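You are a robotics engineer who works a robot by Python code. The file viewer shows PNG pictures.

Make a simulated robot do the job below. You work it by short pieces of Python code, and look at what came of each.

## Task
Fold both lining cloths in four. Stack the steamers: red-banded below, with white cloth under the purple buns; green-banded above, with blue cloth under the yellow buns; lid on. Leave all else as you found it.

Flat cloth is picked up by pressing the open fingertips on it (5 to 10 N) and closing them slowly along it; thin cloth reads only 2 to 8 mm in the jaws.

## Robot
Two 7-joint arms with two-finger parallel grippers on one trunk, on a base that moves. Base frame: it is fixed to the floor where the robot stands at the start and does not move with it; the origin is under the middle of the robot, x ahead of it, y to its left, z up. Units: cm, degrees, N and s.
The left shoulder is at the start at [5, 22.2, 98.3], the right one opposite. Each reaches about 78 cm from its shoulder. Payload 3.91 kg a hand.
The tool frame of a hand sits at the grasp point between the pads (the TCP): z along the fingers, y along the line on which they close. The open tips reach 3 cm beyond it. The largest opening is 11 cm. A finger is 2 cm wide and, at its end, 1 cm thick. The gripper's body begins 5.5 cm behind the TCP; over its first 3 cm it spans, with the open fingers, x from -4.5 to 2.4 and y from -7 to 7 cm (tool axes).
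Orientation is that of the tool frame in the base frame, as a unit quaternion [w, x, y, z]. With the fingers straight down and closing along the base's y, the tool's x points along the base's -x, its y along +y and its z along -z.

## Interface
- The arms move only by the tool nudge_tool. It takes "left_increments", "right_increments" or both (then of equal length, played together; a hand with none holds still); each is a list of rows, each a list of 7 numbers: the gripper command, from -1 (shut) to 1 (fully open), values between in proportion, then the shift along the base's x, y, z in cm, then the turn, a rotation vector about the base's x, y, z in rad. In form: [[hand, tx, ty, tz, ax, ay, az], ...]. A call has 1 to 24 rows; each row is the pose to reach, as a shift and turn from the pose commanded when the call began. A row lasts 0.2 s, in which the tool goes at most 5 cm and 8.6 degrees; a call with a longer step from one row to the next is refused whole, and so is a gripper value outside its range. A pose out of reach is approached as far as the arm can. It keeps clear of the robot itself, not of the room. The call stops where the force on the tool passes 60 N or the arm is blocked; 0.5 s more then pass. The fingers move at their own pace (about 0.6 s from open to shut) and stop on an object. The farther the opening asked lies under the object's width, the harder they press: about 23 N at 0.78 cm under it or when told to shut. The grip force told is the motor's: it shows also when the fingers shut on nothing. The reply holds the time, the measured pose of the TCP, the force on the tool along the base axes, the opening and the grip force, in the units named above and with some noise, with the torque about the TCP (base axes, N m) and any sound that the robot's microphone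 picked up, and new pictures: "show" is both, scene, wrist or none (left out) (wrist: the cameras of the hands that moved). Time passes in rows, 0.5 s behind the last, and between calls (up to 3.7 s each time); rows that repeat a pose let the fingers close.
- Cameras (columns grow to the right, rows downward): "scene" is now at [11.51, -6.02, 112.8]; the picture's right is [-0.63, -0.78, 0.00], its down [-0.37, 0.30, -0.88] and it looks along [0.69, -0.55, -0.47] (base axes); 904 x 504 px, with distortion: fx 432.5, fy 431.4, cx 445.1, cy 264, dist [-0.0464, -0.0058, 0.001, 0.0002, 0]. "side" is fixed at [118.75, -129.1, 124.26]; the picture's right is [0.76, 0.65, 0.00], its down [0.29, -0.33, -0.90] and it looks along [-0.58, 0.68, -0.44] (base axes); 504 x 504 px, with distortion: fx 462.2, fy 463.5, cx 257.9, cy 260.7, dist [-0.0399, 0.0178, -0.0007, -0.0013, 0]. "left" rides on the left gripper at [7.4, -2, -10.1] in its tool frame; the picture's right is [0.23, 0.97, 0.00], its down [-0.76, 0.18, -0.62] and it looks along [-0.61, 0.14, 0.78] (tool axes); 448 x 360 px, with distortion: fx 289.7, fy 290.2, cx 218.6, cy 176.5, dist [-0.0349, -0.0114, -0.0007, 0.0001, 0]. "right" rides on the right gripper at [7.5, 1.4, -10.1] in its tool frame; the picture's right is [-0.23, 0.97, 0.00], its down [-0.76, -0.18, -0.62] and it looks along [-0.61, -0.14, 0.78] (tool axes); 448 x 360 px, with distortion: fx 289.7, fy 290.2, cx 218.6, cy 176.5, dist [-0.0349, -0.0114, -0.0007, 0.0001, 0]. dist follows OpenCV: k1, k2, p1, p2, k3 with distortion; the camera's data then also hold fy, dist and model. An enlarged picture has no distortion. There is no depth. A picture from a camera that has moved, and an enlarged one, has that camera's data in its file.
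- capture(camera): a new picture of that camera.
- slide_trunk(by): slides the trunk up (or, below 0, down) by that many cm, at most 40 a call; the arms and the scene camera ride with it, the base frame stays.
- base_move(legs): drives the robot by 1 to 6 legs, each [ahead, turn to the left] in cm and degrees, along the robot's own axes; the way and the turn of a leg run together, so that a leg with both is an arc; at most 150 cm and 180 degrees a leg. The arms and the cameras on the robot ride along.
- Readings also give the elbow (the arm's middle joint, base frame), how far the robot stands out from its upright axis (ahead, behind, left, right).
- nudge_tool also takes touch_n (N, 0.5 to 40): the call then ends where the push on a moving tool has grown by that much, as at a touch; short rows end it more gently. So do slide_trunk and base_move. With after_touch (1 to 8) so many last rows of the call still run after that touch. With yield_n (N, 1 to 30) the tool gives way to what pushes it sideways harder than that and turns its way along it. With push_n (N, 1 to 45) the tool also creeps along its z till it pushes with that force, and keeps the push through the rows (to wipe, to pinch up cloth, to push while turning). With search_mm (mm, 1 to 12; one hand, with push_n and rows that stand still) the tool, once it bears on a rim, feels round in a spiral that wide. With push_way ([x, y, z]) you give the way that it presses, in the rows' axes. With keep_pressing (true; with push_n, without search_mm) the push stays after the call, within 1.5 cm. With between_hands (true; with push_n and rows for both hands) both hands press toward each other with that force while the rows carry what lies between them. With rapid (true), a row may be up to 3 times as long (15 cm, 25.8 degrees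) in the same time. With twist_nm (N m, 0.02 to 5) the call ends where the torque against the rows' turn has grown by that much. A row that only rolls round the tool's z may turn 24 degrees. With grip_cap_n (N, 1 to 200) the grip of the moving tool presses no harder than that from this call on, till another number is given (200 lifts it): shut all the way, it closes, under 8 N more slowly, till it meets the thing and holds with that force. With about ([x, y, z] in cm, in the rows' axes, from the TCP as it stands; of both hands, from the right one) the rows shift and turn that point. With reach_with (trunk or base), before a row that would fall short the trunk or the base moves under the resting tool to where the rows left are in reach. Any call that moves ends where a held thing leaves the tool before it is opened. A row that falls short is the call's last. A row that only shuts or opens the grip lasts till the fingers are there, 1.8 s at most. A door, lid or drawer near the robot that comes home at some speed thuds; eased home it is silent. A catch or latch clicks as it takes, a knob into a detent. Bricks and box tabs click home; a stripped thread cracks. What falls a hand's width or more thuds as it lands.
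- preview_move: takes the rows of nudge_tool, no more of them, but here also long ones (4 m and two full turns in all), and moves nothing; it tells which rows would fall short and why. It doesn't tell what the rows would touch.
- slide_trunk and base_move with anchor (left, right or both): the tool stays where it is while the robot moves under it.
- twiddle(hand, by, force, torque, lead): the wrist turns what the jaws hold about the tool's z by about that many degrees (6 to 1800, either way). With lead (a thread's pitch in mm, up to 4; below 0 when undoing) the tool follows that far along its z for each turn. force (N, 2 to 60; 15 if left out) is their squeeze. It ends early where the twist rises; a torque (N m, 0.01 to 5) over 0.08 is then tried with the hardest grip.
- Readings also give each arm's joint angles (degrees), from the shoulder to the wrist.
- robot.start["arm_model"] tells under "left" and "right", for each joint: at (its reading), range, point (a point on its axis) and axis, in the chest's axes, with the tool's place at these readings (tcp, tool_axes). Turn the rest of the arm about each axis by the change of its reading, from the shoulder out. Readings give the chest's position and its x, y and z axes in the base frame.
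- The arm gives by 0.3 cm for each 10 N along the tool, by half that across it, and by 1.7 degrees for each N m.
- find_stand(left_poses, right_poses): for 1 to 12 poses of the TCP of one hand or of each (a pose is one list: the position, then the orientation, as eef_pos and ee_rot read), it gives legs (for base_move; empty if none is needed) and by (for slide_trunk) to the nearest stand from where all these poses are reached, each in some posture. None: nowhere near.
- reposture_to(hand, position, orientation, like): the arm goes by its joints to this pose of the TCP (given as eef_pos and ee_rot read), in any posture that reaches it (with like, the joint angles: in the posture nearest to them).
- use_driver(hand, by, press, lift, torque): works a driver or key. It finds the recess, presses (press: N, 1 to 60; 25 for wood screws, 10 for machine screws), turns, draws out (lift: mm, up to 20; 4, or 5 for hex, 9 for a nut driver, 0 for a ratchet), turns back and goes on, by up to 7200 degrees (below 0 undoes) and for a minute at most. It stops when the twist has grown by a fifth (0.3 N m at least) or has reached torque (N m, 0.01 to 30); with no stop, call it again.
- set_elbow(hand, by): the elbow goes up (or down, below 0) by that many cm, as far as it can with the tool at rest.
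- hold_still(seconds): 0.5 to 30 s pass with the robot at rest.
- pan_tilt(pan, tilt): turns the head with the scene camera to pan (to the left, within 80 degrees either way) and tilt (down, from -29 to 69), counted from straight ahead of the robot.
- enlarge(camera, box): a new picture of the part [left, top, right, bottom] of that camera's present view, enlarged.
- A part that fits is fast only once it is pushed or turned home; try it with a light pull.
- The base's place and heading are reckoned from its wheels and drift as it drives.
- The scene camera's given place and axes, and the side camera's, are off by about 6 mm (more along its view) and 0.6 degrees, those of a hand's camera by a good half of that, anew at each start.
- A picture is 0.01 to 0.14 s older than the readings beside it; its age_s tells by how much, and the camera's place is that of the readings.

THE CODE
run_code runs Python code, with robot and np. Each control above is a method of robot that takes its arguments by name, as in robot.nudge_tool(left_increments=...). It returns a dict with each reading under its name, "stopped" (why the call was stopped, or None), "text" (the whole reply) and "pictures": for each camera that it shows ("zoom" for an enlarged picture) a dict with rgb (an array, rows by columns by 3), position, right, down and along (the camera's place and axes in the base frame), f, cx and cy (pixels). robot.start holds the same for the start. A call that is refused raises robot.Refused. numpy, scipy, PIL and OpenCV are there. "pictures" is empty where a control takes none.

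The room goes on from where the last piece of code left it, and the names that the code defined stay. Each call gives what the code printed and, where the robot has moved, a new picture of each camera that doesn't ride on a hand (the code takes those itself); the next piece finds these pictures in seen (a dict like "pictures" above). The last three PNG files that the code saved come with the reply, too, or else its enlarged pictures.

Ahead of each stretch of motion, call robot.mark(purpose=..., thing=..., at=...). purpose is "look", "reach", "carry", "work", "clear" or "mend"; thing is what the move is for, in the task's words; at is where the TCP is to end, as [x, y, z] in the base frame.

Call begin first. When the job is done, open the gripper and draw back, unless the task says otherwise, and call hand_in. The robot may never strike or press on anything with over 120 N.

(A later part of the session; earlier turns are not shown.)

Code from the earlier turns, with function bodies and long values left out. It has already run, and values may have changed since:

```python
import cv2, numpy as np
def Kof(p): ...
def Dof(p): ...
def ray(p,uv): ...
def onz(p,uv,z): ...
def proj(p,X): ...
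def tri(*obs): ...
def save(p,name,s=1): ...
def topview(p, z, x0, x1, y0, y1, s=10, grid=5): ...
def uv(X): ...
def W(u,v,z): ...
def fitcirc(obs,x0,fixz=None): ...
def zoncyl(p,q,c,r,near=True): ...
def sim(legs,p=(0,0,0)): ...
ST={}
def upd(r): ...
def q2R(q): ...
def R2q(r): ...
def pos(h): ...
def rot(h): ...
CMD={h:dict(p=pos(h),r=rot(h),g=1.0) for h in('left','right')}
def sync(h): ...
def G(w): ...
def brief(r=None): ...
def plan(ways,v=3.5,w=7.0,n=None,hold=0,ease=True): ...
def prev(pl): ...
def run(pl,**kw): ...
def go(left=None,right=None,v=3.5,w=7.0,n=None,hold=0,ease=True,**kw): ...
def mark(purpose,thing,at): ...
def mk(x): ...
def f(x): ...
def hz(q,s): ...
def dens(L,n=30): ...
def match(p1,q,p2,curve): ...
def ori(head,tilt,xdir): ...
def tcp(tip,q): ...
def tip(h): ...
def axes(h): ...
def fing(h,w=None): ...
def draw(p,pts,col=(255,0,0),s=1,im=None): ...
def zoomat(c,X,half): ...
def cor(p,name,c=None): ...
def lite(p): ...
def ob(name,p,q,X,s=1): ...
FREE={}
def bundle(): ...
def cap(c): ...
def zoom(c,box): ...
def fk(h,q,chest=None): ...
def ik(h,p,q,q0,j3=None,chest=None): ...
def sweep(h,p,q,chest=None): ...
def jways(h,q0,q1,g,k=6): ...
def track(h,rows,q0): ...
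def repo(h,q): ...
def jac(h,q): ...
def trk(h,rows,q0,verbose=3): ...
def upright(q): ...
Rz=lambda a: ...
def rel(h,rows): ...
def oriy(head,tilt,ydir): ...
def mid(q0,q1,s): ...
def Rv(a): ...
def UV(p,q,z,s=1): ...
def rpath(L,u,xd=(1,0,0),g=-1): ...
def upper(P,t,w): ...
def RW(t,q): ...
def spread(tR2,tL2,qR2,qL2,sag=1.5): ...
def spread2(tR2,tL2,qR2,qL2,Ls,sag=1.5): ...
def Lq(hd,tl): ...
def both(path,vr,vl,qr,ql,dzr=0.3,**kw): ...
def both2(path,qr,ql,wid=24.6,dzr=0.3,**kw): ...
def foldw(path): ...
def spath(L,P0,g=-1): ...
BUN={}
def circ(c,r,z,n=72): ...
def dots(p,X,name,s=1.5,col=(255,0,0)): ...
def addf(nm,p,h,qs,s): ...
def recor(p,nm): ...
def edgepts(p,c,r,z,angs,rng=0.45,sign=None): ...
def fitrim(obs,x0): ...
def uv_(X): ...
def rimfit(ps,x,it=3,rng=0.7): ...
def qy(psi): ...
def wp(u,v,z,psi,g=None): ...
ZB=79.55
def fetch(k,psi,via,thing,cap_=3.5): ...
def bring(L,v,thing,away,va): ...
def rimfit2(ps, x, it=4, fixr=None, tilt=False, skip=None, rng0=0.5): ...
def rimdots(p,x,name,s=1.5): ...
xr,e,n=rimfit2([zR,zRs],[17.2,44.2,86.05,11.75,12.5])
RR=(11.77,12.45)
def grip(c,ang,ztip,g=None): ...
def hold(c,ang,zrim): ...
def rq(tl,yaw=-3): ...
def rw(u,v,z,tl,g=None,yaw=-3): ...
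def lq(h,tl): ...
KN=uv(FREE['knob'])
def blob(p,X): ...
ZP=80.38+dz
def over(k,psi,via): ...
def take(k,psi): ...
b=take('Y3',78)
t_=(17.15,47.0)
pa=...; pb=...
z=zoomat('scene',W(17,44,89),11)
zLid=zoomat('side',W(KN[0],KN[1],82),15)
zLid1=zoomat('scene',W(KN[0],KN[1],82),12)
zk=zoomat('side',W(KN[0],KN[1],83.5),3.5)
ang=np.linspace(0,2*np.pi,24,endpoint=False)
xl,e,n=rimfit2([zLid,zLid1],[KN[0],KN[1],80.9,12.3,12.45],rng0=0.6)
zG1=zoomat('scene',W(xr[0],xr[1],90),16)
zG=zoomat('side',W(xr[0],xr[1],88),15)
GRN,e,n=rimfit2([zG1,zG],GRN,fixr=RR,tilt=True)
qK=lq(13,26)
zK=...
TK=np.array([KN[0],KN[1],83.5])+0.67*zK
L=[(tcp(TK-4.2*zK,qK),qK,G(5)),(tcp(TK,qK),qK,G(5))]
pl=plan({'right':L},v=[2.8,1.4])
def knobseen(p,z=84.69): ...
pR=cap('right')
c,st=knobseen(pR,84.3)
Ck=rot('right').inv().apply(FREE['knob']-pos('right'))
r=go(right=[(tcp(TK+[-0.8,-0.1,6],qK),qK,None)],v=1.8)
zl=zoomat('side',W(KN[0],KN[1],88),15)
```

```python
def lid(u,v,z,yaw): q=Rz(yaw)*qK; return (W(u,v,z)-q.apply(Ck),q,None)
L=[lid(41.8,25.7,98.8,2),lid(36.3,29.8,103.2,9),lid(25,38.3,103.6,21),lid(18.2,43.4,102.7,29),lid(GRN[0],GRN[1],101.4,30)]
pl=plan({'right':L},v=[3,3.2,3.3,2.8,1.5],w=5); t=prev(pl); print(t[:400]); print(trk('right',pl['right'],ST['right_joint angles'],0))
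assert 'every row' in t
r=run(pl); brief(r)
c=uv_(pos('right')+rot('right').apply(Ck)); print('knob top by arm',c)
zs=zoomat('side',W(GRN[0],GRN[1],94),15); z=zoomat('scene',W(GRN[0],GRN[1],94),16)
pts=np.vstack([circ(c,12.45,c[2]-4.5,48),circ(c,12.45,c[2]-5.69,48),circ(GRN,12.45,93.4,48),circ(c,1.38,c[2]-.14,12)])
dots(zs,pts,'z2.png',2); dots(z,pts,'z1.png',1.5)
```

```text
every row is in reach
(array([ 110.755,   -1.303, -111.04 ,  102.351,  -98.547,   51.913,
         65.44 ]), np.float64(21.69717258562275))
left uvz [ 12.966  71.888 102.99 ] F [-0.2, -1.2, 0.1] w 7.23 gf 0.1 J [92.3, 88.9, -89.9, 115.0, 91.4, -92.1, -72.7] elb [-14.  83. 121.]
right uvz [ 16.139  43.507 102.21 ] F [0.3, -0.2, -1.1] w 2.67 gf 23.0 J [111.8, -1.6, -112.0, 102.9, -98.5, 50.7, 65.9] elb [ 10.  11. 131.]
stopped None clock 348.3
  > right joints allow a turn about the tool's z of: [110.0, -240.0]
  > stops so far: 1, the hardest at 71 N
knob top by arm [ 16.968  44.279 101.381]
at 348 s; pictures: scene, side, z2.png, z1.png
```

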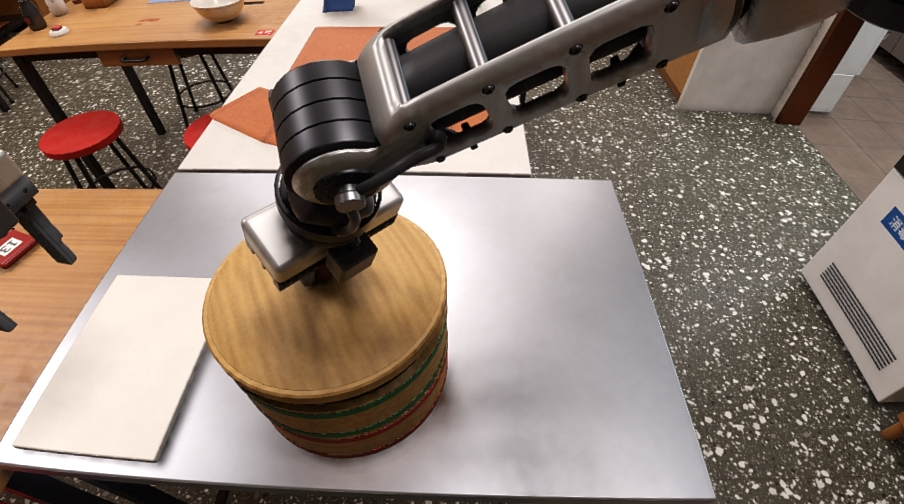

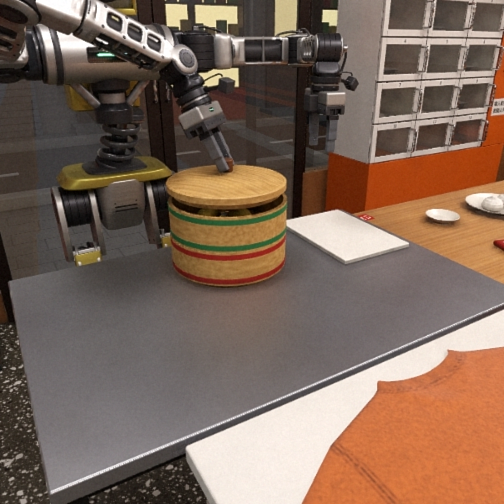

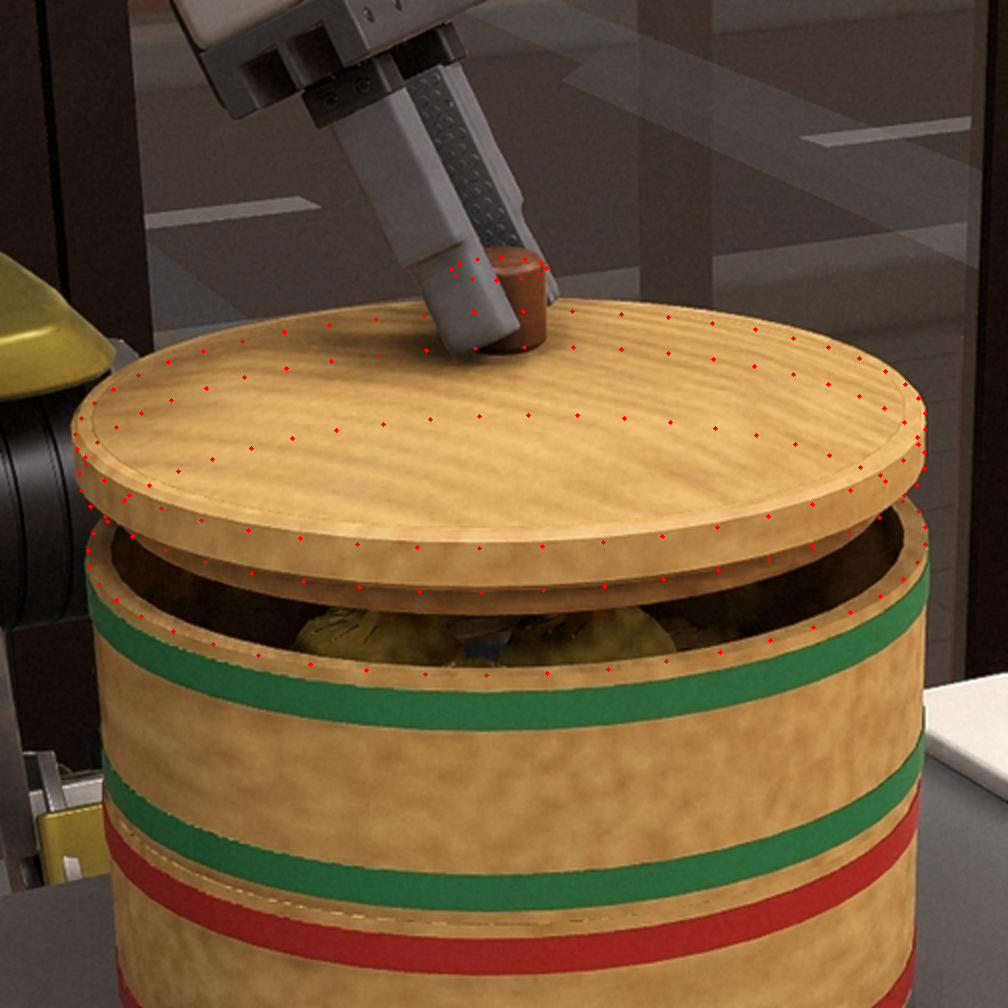

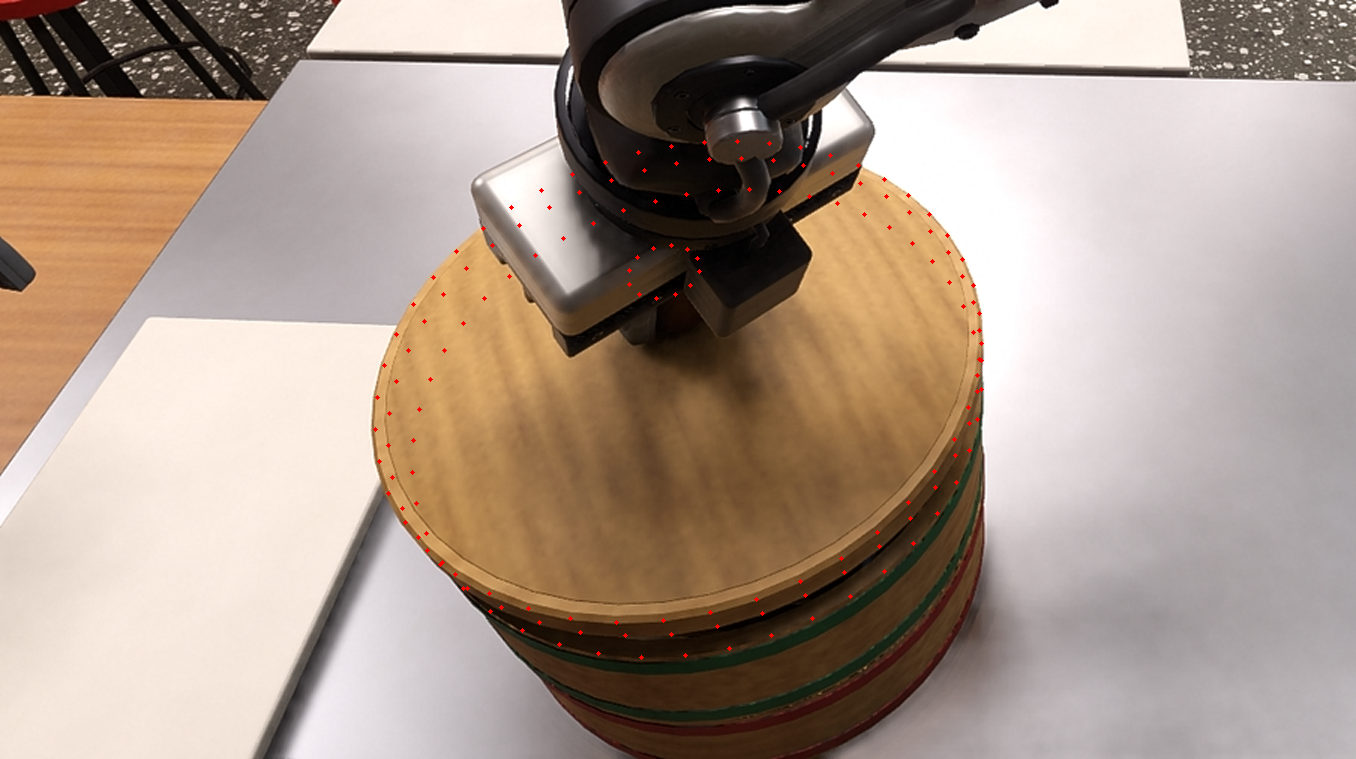

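```python
p0=CMD['right']['p'].copy(); d=W(0.08,0.06,0)-W(0,0,0); z0=pos('right')[2]
r=go(right=[(p0+d+[0,0,-0.8],None,None),(p0+d+[0,0,-3.1],None,None)],n=8,ease=False,touch_n=8); brief(r); print('down',z0-pos('right')[2])
print('knob top by arm',uv_(pos('right')+rot('right').apply(Ck)))
zs=zoomat('side',W(GRN[0],GRN[1],92),15); z=zoomat('scene',W(GRN[0],GRN[1],92),16)
save(zs,'z2.png',2); save(z,'z1.png',1.5)
```

```text
left uvz [ 12.947  71.882 102.99 ] F [-0.5, 1.0, 1.5] w 7.23 gf 0.1 J [92.3, 88.9, -89.9, 115.0, 91.4, -92.1, -72.7] elb [-14.  83. 121.]
right uvz [16.244 43.629 99.9  ] F [-0.5, -1.2, -1.0] w 2.67 gf 22.5 J [109.0, -2.6, -114.1, 102.1, -102.6, 49.3, 68.1] elb [ 11.  12. 130.]
stopped stopped in row 8 (right hand): the force on the tool changed by as much as was asked; the commanded pose now lies on the row's line, as far along as the tool got clock 350.5
  > right joints allow a turn about the tool's z of: [150.0, -240.0]
  > stops so far: 1, the hardest at 71 N
  > stopped in row 8 (right hand): the force on the tool changed by as much as was asked; the commanded pose now lies on the row's line, as far along as the tool got
down 2.309999999999988
knob top by arm [17.075 44.405 99.077]
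at 351 s; pictures: scene, side, z2.png, z1.png
```

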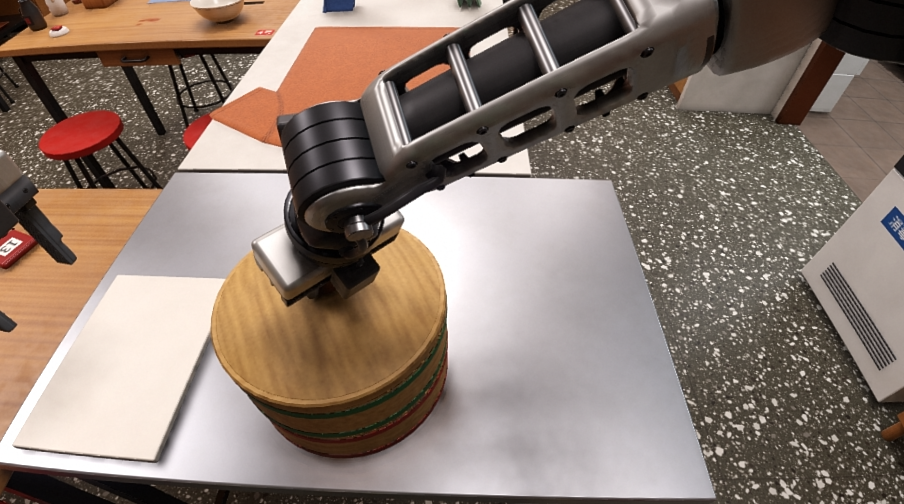

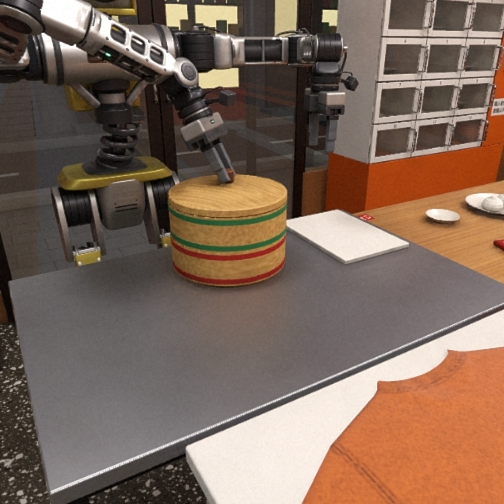

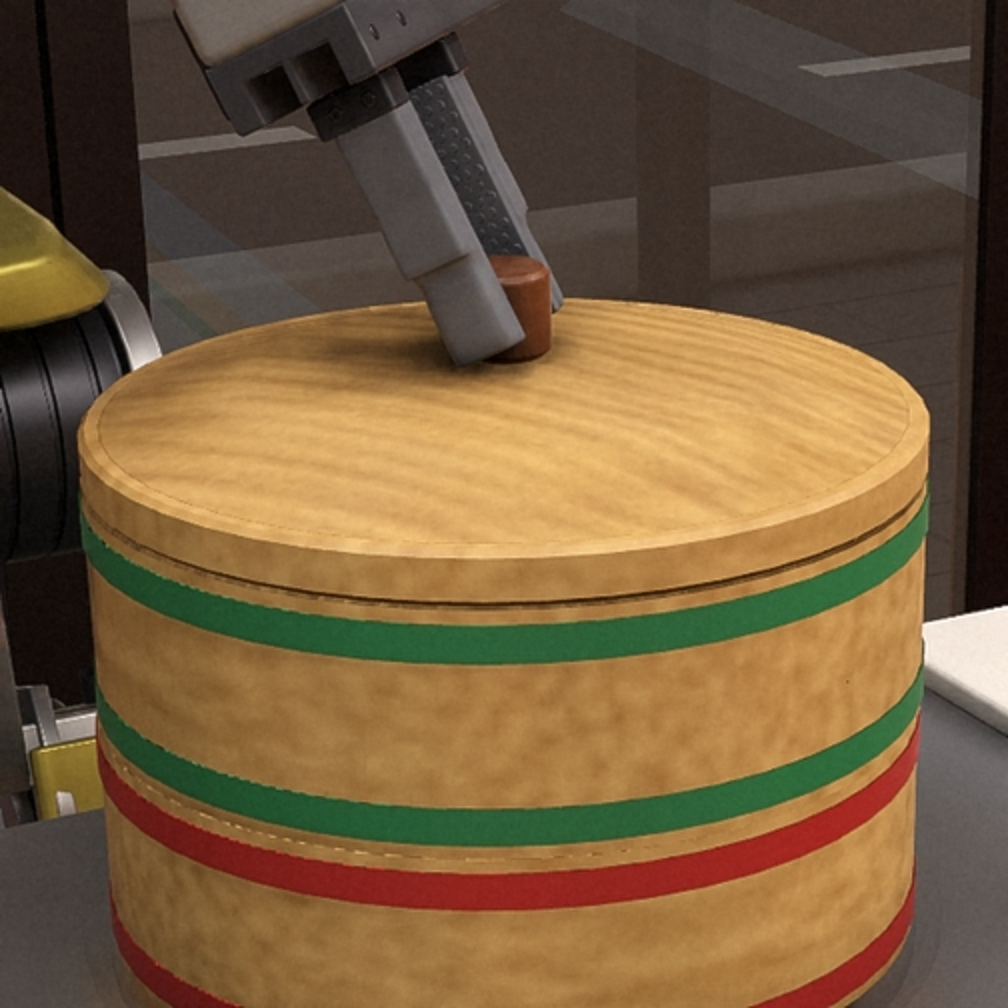

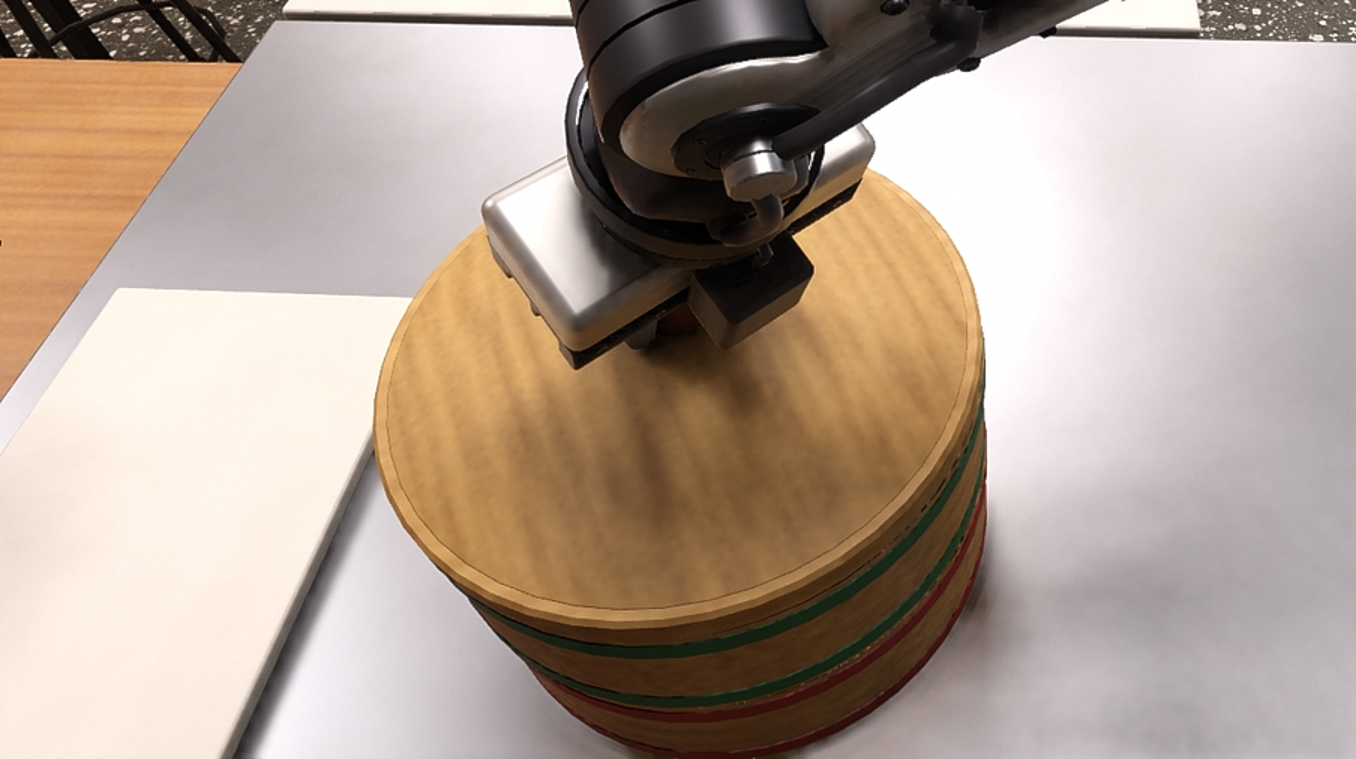

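```python
q=CMD['right']['r']; p0=CMD['right']['p'].copy(); zt_=q.apply([0,0,1]); q2=Rz(-15)*q
L=[(p0-5.5*zt_,q,G(6.5)),(tcp((15,17,103),q2),q2,G(8))]
pl=plan({'right':L},v=[2.2,3.6]); t=prev(pl); print(t[:300]); print(trk('right',pl['right'],ST['right_joint angles'],0))
assert 'every row' in t
mark('clear','lid',L[-1][0])
r=go(right=[(None,None,G(5.5))],n=1,hold=1,ease=False)
r=go(right=L,v=[2.2,3.6]); brief(r)
zs=zoomat('side',W(GRN[0],GRN[1],89),15); z=zoomat('scene',W(GRN[0],GRN[1],90),16)
save(zs,'z2.png',2); save(z,'z1.png',1.5)
zt2=zoomat('side',W(17,76,79),16); dots(zt2,[FREE['tc'],FREE['tc2']],'z3.png',1.5)
```

```text
every row is in reach
(array([ 128.121,   52.668, -126.278,  139.014, -102.135,   54.712,
         58.529]), np.float64(4.9861346304079746))
left uvz [ 12.956  71.885 103.   ] F [0.6, 0.0, 2.5] w 7.23 gf 0.1 J [92.3, 88.9, -89.9, 115.0, 91.4, -92.0, -72.7] elb [-14.  83. 121.]
right uvz [ 13.728  16.302 105.6  ] F [1.4, -1.4, -2.2] w 7.98 gf 0.1 J [126.7, 53.1, -124.9, 139.2, -102.6, 56.0, 58.6] elb [ -2. -14. 131.]
stopped None clock 354.4
  > right joints allow a turn about the tool's z of: [110.0, -230.0]
  > stops so far: 1, the hardest at 71 N
at 354 s; pictures: scene, side, z2.png, z1.png, z3.png
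```

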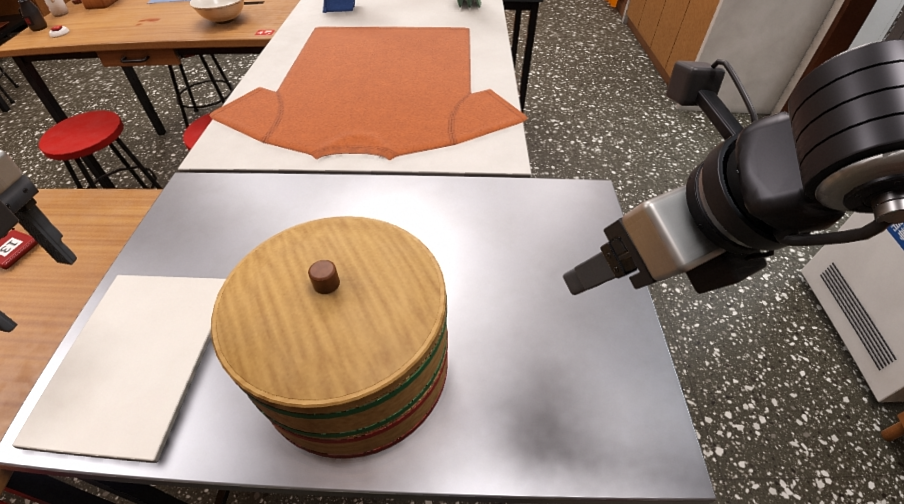

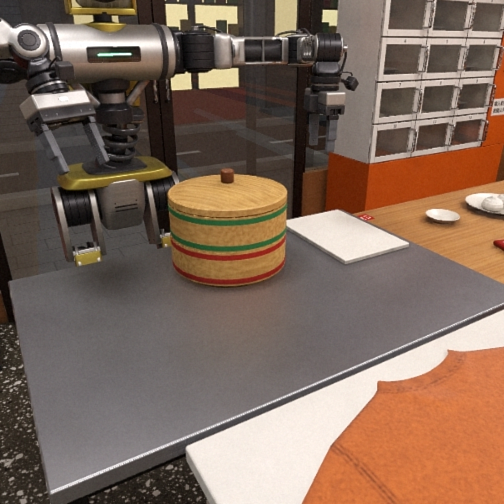

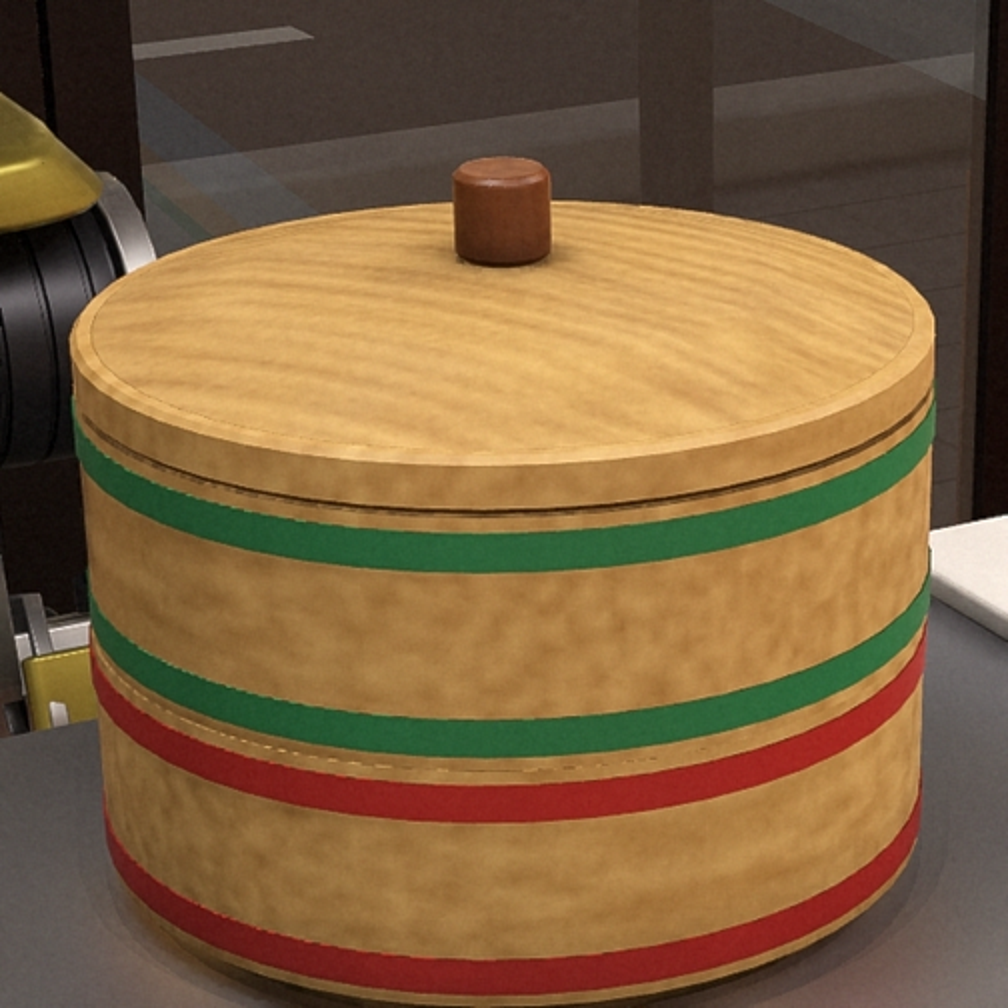

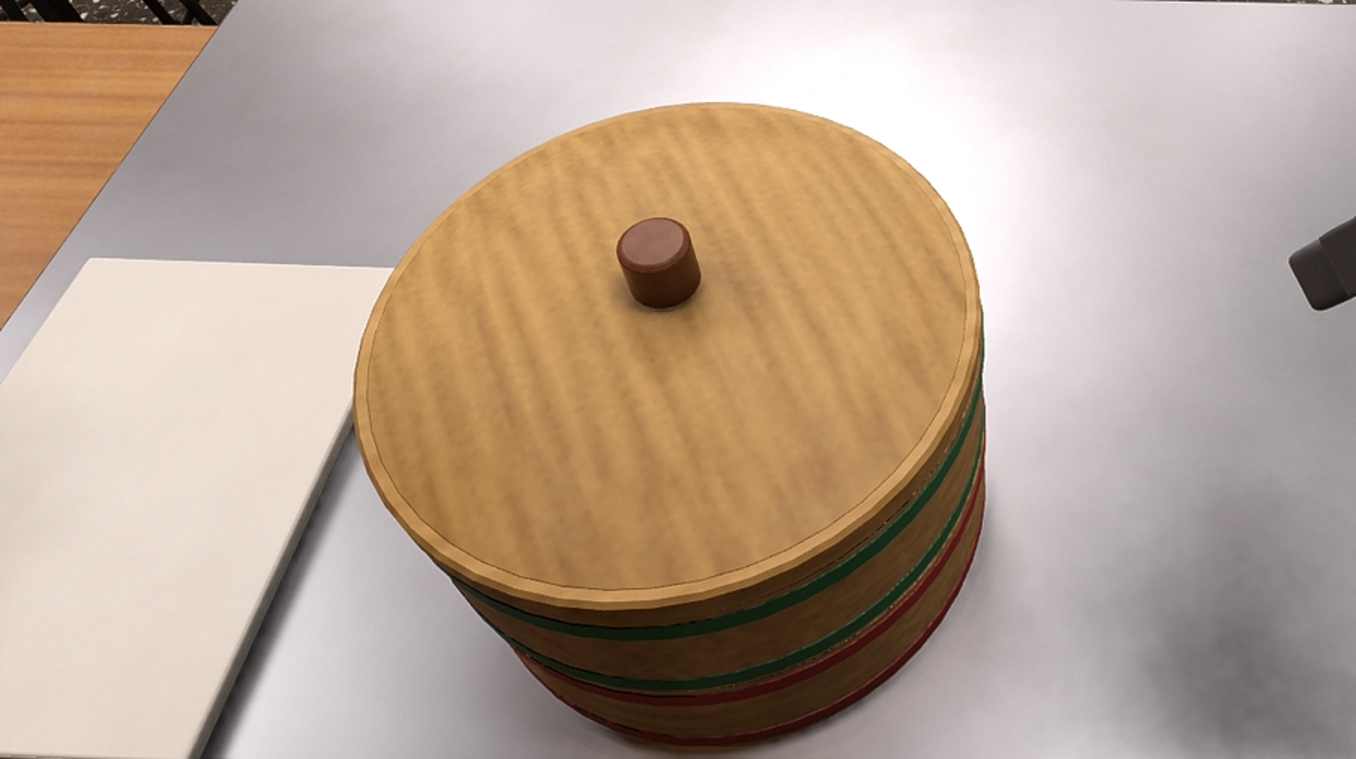

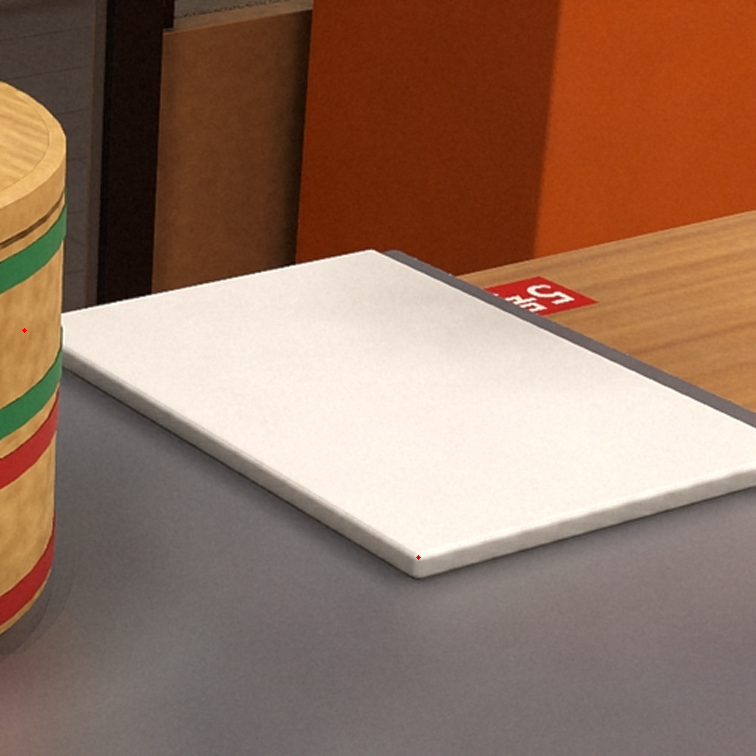

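```python
cs_=uv_(cap('side')['position']); a=np.arctan2(cs_[1]-GRN[1],cs_[0]-GRN[0]); print(cs_,np.degrees(a))
def rp(da,z): return W(GRN[0]+12.45*np.cos(a+np.radians(da)),GRN[1]+12.45*np.sin(a+np.radians(da)),z)
ims=[]
for da in(-80,0,80):
    zz=zoomat('side',rp(da,93.6),2.2); ims.append(np.array(zz['rgb']))
save(np.hstack(ims),'z1.png',1)
ims=[]
for da in(-80,0,80):
    zz=zoomat('side',rp(da,86.3),2.2); ims.append(np.array(zz['rgb']))
save(np.hstack(ims),'z2.png',1)
X,e=tri((zs,hz((502,171),2)),(z,hz((653,241),1.5))); print('knob top',uv(X),e)
save(np.hstack([cap('left')['rgb'],cap('right')['rgb']]),'z3.png',1.5)
```

```text
[101.393   2.127 123.593] -26.565927239698556
knob top [17.077 44.35  99.212] [0.02, 0.02]
at 354 s; pictures: z1.png, z2.png, z3.png
```

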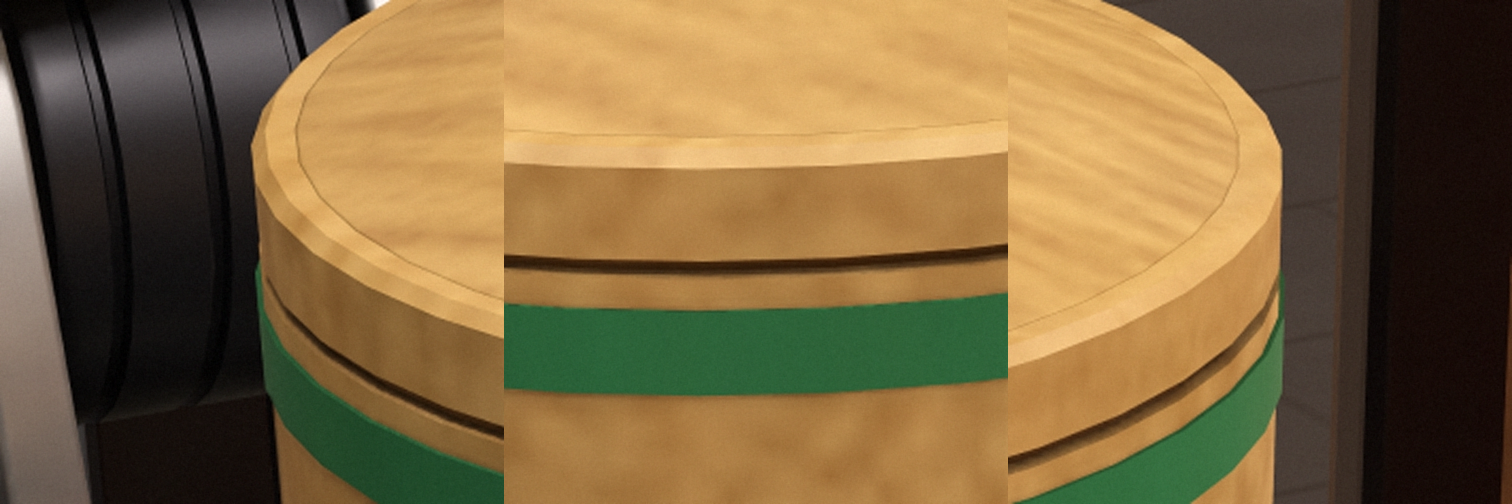

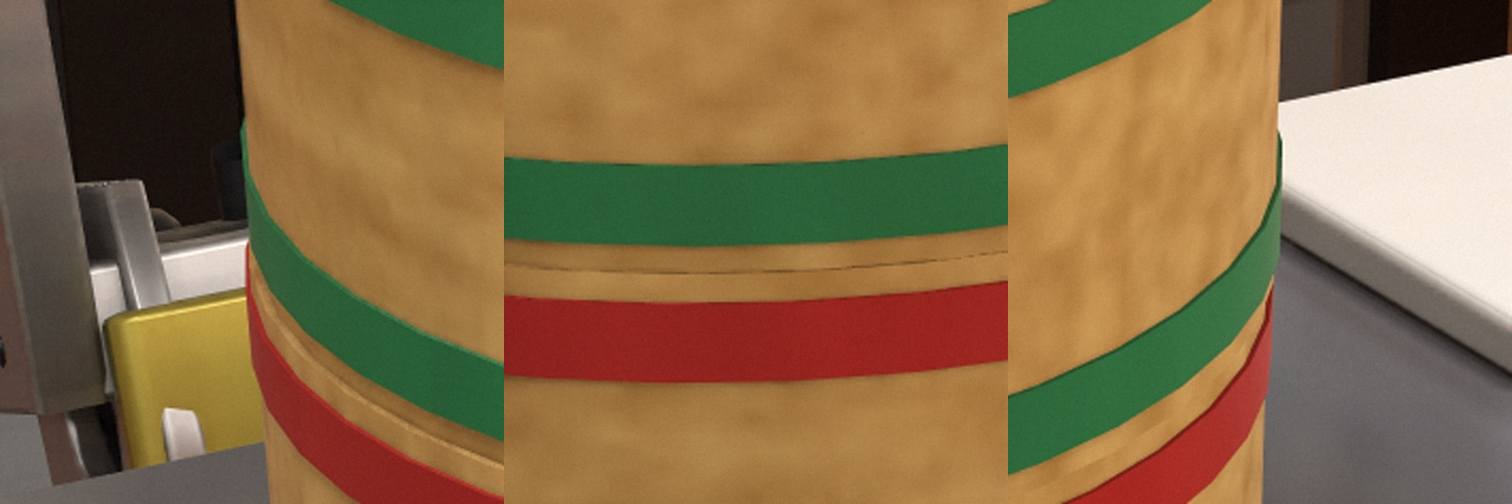

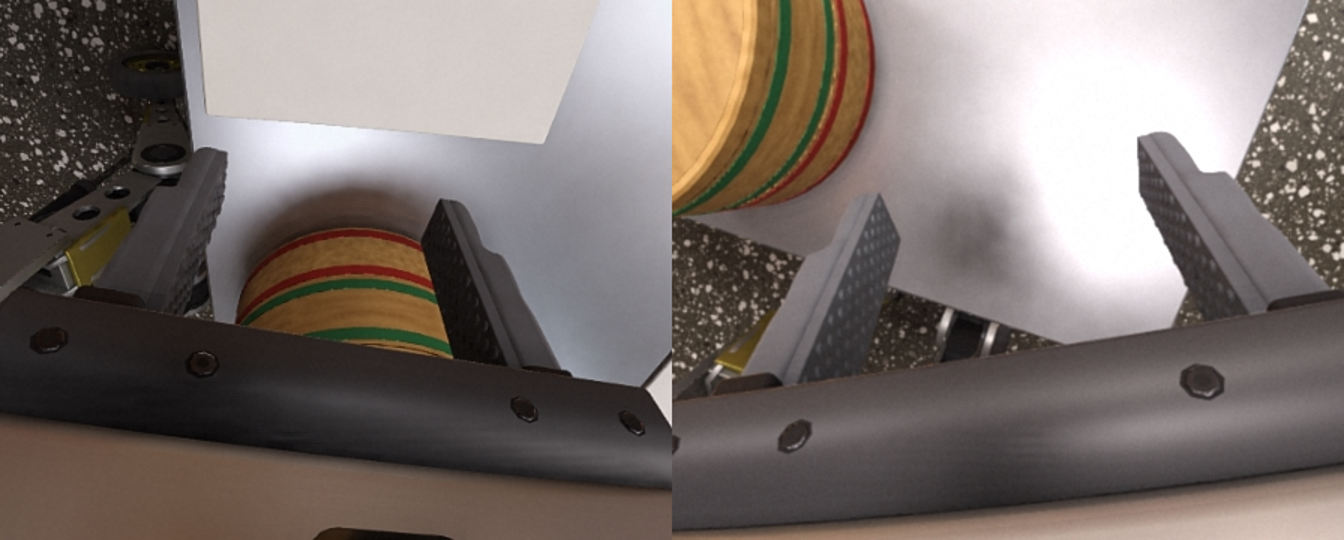

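Request:
hand_in()

```text
Handed in.
```

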